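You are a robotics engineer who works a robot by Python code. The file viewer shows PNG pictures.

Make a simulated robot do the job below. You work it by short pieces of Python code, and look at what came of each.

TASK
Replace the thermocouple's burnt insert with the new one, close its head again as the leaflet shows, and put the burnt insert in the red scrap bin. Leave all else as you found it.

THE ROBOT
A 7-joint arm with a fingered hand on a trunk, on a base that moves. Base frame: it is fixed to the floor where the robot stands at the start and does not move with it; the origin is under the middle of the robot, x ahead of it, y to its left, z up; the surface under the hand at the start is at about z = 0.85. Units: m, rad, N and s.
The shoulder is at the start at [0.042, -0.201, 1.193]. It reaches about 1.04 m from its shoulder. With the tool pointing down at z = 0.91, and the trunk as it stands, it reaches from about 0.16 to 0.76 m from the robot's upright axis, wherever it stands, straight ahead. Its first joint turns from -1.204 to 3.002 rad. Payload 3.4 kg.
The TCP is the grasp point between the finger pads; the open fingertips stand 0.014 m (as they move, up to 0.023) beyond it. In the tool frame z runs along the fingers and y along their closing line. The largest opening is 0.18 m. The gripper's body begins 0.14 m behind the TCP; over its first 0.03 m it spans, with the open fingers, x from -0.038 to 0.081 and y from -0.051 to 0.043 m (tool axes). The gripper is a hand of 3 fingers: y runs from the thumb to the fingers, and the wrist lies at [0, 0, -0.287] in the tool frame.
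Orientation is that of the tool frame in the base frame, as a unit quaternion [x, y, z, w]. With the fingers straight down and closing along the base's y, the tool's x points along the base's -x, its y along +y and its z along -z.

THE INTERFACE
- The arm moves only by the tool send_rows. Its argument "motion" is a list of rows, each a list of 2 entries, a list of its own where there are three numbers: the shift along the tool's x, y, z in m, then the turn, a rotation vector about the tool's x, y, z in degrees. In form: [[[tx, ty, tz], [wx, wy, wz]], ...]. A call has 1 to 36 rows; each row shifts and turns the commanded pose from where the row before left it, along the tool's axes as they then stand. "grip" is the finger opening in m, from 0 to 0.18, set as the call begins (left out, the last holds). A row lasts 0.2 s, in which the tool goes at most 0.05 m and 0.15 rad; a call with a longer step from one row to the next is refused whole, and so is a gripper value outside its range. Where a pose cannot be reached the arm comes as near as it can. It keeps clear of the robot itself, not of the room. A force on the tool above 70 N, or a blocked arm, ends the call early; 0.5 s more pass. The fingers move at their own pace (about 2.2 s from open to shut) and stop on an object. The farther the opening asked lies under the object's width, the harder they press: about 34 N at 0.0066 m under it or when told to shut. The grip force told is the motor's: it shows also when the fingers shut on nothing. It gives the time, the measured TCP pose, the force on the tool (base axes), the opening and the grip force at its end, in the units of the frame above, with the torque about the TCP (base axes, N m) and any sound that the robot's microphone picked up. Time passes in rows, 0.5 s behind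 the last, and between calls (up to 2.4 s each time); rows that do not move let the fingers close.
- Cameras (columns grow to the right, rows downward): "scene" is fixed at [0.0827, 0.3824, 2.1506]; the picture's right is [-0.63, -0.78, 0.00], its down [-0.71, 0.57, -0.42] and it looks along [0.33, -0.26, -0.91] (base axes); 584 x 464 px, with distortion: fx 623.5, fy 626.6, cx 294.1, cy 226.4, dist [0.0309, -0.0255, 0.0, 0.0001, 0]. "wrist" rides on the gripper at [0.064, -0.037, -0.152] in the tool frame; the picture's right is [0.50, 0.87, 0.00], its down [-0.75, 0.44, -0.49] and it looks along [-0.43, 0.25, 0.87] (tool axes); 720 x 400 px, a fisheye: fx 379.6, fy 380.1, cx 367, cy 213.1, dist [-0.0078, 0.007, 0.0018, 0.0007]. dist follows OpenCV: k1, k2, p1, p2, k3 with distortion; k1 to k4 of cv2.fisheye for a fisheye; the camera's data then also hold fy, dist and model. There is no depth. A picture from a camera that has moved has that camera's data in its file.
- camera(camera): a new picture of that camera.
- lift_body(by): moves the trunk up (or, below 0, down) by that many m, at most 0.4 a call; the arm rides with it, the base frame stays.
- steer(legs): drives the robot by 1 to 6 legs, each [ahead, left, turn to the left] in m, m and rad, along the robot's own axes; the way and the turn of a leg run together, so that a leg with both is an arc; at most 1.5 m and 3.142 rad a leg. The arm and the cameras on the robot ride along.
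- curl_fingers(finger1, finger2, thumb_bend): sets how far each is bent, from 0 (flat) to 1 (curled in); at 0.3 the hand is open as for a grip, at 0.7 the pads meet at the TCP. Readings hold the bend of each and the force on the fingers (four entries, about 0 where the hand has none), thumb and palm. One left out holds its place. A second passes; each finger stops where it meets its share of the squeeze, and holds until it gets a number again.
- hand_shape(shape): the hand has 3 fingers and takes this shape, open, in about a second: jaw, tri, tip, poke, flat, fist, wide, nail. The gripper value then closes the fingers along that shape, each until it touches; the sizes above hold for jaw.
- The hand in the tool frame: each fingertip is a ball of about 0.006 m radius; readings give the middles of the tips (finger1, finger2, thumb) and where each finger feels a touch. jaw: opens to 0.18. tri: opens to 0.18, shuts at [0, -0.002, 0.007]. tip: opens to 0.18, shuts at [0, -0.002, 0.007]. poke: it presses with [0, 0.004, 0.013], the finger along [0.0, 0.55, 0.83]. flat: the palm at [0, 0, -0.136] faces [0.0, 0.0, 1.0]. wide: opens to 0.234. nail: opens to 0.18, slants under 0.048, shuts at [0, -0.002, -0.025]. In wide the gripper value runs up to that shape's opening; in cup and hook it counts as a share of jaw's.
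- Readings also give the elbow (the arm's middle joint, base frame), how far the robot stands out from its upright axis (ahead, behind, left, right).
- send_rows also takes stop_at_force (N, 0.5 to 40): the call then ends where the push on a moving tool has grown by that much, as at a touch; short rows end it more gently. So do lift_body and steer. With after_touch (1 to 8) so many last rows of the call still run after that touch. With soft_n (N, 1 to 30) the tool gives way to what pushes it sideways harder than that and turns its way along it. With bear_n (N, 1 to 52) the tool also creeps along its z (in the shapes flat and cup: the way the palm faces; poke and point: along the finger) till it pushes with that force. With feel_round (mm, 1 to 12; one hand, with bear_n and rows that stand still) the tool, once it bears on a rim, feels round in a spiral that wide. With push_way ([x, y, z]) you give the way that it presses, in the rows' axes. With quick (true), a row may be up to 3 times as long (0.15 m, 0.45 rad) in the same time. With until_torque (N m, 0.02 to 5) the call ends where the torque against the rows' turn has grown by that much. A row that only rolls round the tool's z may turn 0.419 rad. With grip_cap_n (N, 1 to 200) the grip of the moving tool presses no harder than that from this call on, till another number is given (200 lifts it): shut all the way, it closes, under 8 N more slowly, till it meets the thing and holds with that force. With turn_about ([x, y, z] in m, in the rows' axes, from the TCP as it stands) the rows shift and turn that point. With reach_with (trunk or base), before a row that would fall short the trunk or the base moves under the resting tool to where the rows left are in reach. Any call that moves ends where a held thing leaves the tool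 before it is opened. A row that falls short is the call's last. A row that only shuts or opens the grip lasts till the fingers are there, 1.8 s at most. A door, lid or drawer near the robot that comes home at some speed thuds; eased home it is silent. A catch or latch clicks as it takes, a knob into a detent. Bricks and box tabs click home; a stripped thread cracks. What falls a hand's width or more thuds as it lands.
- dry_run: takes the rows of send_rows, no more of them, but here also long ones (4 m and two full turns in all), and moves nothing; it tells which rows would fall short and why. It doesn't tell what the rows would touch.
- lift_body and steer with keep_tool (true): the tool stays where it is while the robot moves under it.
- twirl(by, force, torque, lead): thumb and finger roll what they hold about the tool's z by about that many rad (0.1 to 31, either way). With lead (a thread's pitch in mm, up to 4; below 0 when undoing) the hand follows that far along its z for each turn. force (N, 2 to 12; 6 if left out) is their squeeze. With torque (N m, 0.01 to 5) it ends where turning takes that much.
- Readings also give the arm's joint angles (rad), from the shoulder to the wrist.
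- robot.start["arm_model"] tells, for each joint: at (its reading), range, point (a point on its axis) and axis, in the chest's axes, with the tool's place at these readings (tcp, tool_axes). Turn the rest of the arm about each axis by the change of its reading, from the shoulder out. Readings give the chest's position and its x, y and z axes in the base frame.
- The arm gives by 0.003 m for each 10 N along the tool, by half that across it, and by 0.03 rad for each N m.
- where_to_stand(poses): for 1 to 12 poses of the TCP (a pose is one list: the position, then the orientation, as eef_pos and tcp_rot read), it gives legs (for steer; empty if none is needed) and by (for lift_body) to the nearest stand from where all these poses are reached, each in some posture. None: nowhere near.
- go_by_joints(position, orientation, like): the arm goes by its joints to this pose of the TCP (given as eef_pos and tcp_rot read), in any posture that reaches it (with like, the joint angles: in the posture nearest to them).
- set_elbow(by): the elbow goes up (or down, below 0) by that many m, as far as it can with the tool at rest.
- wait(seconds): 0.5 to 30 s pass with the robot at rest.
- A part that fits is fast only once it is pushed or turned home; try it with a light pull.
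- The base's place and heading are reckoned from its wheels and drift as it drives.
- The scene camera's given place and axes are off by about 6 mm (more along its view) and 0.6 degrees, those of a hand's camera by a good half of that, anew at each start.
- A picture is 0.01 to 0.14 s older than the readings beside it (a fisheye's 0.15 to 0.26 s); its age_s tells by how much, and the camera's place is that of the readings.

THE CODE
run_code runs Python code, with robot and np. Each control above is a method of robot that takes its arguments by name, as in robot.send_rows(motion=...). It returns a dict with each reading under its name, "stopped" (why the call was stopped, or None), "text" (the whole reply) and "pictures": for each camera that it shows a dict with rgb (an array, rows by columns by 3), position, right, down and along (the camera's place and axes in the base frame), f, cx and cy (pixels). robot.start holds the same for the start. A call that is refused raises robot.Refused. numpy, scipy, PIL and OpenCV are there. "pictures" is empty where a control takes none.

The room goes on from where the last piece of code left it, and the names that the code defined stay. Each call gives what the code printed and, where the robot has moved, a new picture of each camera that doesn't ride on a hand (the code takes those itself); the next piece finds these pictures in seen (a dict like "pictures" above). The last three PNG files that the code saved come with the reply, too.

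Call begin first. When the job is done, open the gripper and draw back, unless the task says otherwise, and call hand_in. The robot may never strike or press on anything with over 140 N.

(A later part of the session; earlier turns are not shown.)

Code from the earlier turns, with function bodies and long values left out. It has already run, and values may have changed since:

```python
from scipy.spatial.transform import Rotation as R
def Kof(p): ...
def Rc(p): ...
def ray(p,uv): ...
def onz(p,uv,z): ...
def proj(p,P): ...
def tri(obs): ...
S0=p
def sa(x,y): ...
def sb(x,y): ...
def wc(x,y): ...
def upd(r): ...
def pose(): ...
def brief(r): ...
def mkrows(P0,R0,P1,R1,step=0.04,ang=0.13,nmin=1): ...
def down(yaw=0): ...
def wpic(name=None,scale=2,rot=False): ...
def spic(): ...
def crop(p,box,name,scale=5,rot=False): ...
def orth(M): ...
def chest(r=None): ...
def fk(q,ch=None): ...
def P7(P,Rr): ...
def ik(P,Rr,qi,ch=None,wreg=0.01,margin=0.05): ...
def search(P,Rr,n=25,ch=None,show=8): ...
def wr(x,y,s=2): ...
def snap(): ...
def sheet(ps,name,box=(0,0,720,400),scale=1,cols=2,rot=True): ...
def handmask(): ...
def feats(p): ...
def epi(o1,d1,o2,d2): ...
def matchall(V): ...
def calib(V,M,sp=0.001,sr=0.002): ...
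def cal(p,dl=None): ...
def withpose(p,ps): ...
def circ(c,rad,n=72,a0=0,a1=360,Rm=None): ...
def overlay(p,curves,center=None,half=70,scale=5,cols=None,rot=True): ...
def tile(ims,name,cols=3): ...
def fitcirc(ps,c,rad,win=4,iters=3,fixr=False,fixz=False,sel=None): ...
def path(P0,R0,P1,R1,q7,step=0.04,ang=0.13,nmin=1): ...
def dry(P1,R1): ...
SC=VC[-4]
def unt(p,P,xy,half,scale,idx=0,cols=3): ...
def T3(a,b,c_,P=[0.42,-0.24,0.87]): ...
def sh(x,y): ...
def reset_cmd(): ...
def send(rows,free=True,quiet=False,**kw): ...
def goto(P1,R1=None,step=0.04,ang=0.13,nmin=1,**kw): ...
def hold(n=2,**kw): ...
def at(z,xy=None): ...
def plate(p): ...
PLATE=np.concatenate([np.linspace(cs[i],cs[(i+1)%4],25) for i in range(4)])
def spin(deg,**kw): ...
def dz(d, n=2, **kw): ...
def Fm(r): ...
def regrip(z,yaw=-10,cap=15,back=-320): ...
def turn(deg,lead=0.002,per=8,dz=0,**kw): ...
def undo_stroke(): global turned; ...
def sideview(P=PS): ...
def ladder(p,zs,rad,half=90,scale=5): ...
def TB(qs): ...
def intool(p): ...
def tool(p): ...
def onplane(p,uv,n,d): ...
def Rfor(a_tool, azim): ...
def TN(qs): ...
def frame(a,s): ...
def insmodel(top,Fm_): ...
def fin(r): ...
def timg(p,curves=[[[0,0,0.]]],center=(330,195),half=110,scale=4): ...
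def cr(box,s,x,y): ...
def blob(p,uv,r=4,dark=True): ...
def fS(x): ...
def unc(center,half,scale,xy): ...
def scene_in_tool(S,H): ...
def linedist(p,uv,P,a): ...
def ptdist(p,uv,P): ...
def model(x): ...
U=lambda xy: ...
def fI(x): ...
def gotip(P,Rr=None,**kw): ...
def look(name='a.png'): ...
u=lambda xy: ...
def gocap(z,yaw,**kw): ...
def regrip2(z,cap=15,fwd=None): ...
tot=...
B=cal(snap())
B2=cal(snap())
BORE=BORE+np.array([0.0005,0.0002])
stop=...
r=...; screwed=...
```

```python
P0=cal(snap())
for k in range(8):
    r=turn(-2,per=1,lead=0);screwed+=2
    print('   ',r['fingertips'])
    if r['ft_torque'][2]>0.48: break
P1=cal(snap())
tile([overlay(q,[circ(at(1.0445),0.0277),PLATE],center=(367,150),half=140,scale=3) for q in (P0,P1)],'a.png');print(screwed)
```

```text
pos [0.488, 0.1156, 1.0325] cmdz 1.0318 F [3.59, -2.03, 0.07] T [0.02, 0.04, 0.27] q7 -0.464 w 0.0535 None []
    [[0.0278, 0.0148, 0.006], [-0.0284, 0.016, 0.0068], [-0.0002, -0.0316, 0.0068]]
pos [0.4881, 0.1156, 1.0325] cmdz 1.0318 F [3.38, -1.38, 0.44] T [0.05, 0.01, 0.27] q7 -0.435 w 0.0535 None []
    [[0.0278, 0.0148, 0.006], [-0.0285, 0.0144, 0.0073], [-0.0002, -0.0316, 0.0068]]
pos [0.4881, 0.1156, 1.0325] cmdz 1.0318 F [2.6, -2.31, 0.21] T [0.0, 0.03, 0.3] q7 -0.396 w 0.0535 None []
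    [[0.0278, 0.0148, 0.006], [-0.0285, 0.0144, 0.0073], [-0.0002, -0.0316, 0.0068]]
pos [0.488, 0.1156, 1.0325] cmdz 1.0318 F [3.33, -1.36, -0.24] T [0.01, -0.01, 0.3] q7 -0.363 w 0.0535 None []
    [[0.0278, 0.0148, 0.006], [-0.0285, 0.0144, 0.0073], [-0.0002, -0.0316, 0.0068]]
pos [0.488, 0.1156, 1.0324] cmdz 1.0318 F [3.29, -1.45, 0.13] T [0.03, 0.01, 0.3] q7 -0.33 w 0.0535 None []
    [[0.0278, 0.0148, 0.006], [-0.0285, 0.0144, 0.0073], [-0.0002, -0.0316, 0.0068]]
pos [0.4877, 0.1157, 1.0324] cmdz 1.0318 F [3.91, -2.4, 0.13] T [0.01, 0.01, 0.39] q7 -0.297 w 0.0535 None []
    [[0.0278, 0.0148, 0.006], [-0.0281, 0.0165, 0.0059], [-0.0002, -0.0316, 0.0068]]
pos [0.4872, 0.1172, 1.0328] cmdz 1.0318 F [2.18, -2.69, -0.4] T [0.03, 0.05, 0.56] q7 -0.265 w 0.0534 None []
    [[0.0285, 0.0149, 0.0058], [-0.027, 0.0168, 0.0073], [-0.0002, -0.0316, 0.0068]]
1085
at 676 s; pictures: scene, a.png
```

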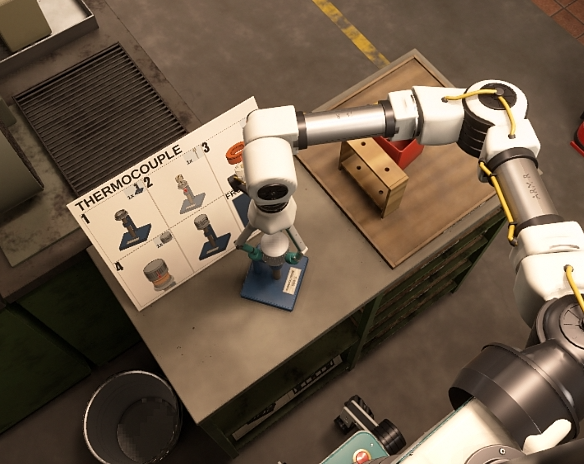

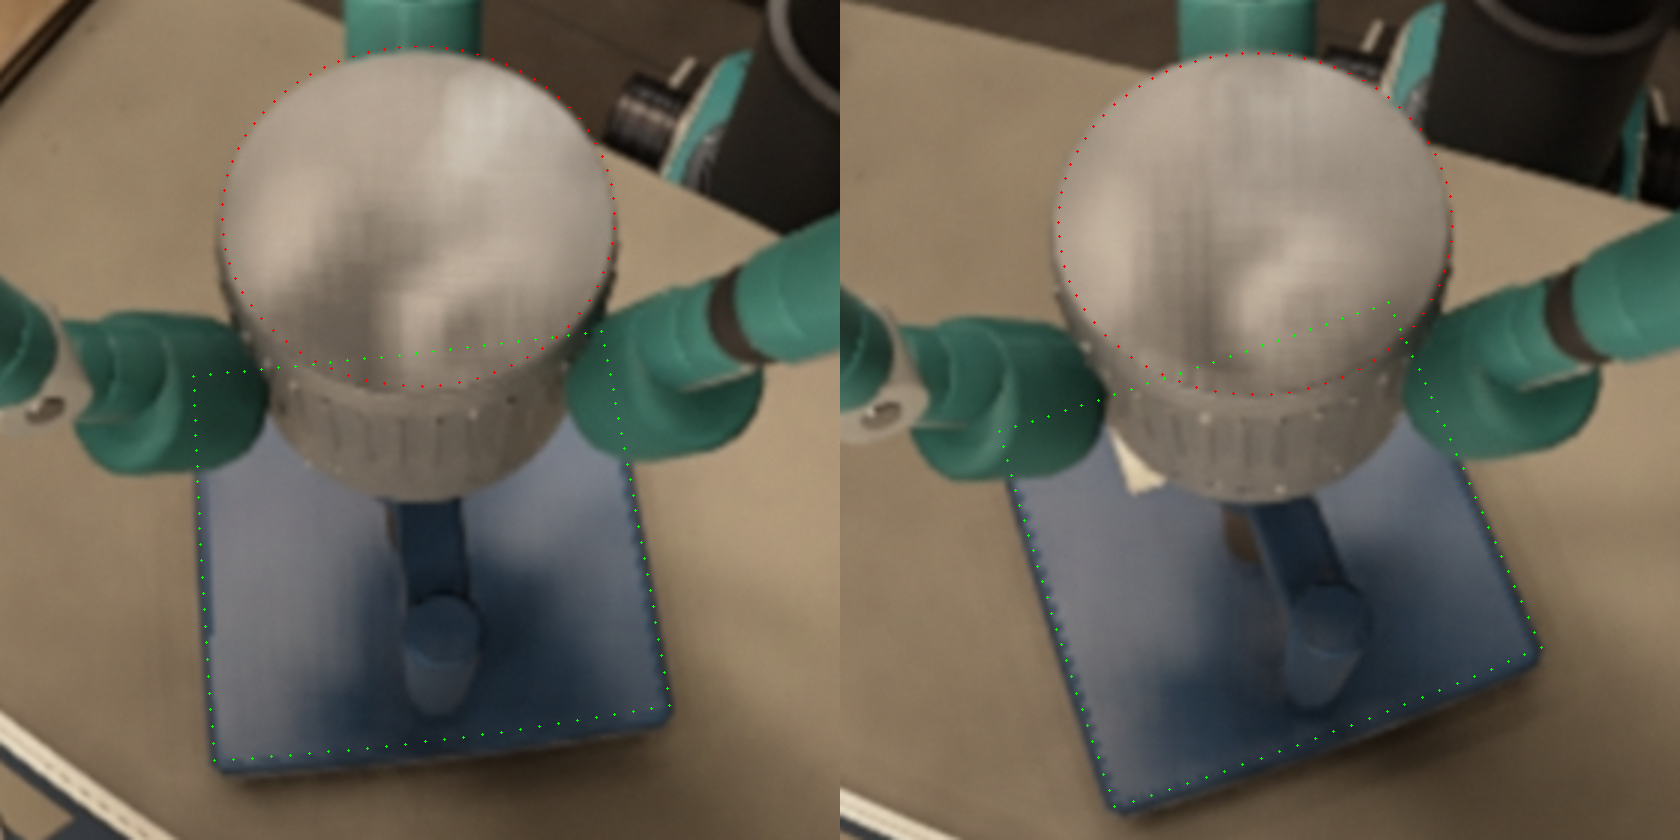

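```python
r=hold(4,grip=0.09);print([l for l in r['text'].split('\n') if 'heard' in l])
goto(at(1.10),None,step=0.02)
goto(at(1.12),down(60),quiet=True,grip=0.18)
Rs45=R.from_euler('x',45,degrees=True)*down(60)
goto([0.48,0.04,1.12],Rs45,quiet=True)
goto([0.48,0.04,1.07],Rs45)
SV5=cal(snap())
tile([overlay(q,[circ(at(1.0445),0.0277)],center=proj(q,at(1.0))[0],half=90,scale=4) for q in (SV5,SC)],'a.png')
goto([0.48,0.0,1.14],Rs45,quiet=True)
goto([0.52,-0.15,1.14],down(60),quiet=True)
goto([0.57,-0.29,1.10],down(60))
BF=cal(snap())
rim=np.array([[0.5132,-0.2486,0.979],[0.6188,-0.2355,0.979],[0.6315,-0.3409,0.979],[0.5273,-0.3532,0.979]])
tile([overlay(BF,[np.concatenate([np.linspace(rim[i],rim[(i+1)%4],20) for i in range(4)])],half=120,scale=3)],'b.png')
```

```text
t=679.0 pos [0.4856 0.1197 1.0327] z [ 0.0022  0.0017 -1.    ] y [-0.2577 -0.9662 -0.0022] F [1.8, -0.7, 0.4] T [-0.02, -0.01, 0.03] w 0.0886 gf 0.0 stop None
   innov mm [-1.5  2.3  0.9] mrad [ 2.  -1.8  1.3] q7 -0.25
[]
t=680.4 pos [0.4875 0.1182 1.1011] z [ 0.0022  0.0017 -1.    ] y [-0.2577 -0.9662 -0.0022] F [0.1, -0.4, -1.0] T [-0.03, -0.02, -0.01] w 0.0886 gf 0.2 stop None
   innov mm [0.7 1.2 1.1] mrad [ 2.  -1.8  1.3] q7 -0.237
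t=687.0 pos [0.4805 0.0386 1.0704] z [-0.0028  0.7069 -0.7073] y [-0.8656  0.3525  0.3557] F [-0.3, 0.2, 0.5] T [-0.02, 0.03, 0.0] w 0.1799 gf 0.1 stop None
   innov mm [ 0.5 -1.4  0.4] mrad [-0.3  2.6  1.3] q7 0.785
t=692.1 pos [ 0.5686 -0.2901  1.1012] z [ 0.001  -0.0017 -1.    ] y [-0.8674  0.4976 -0.0017] F [0.3, -0.1, 0.5] T [0.0, 0.02, 0.0] w 0.1799 gf 0.0 stop None
   innov mm [-1.4 -0.1  1.2] mrad [-1.7 -1.   2.8] q7 0.557
at 693 s; pictures: scene, a.png, b.png
```

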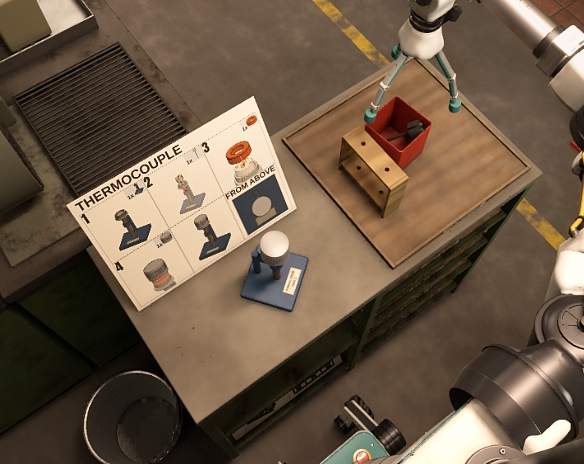

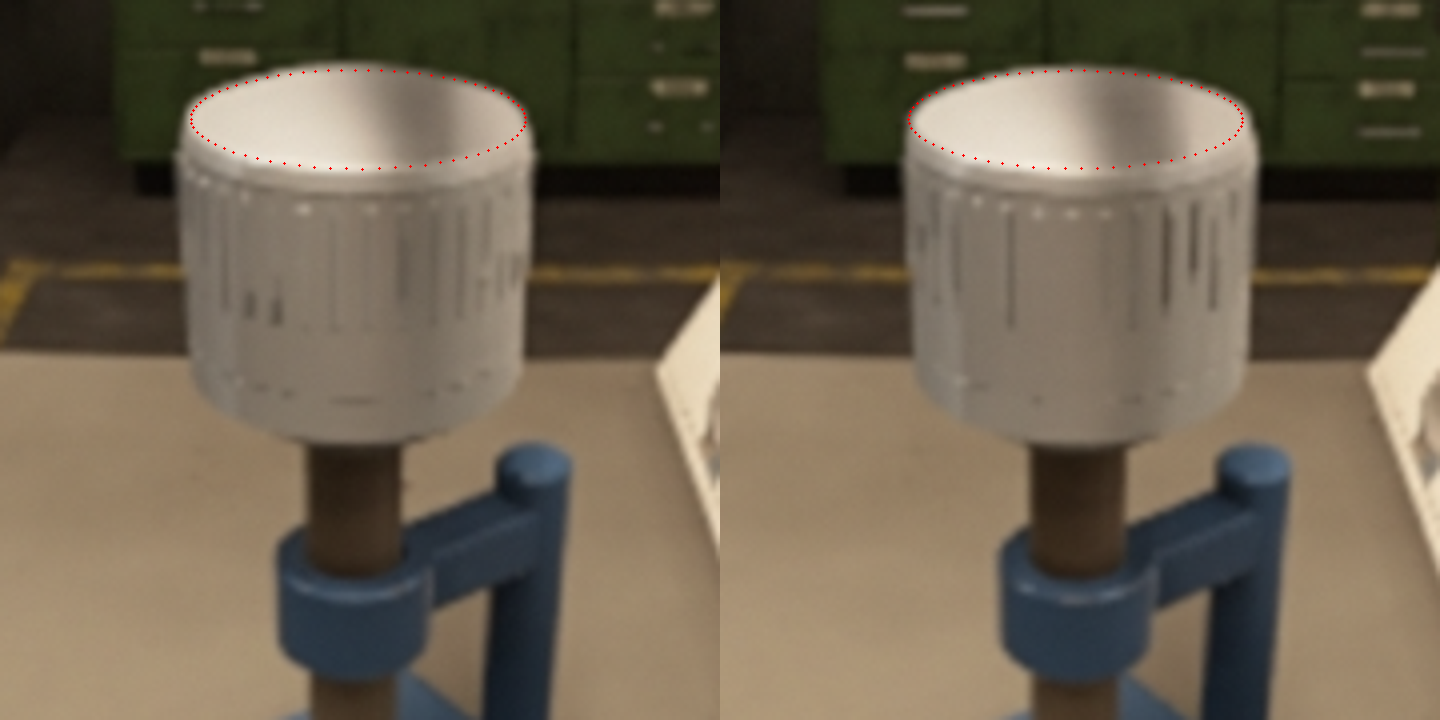

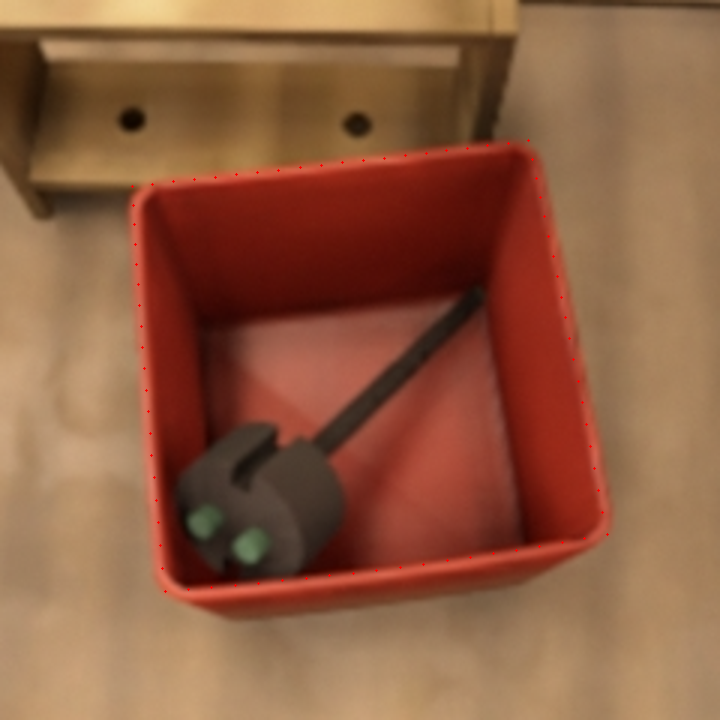

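```python
r=goto([0.38,-0.30,1.22],down(40),grip=0.18)
SF=spic()
tile([S0['rgb'],SF['rgb']],'a.png')
```

```text
t=695.0 pos [ 0.3839 -0.3002  1.2207] z [-0.0038 -0.0014 -1.    ] y [-0.6426  0.7662  0.0014] F [-0.4, 0.2, 0.1] T [-0.05, -0.03, 0.0] w 0.1799 gf 0.1 stop None
   innov mm [ 3.9 -0.2  0.7] mrad [-1.4  3.8 -0.2] q7 1.044
at 695 s; pictures: scene, a.png
```

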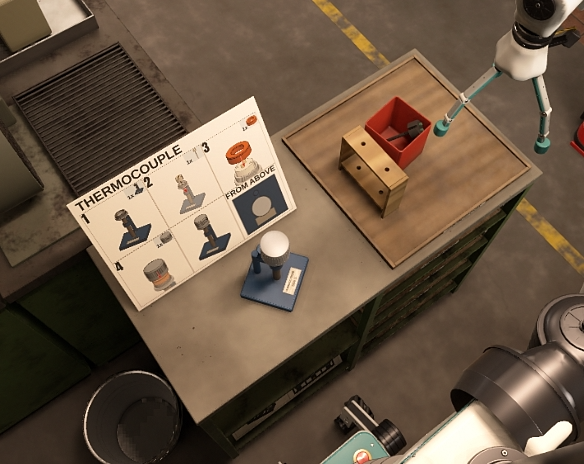

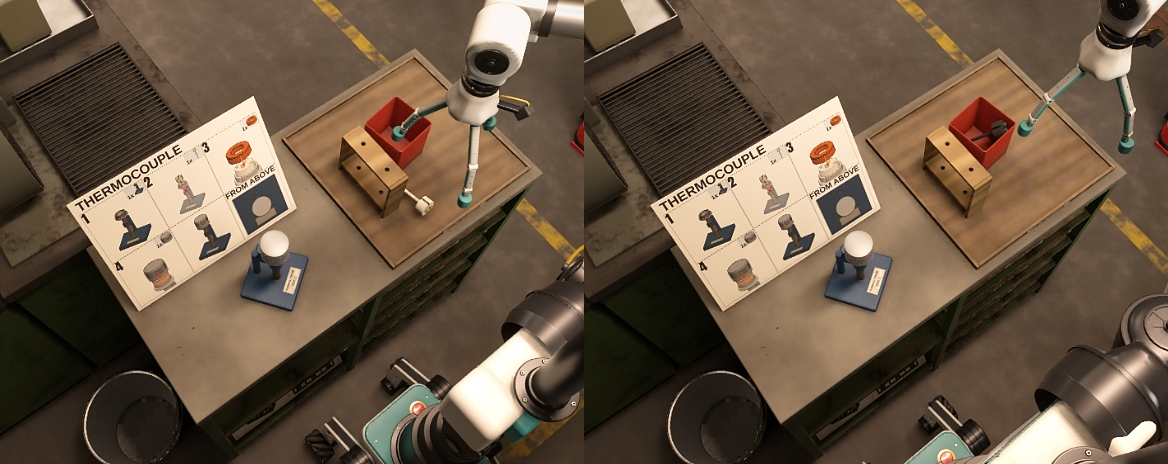

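Request:
hand_in()

```text
Handed in.
```

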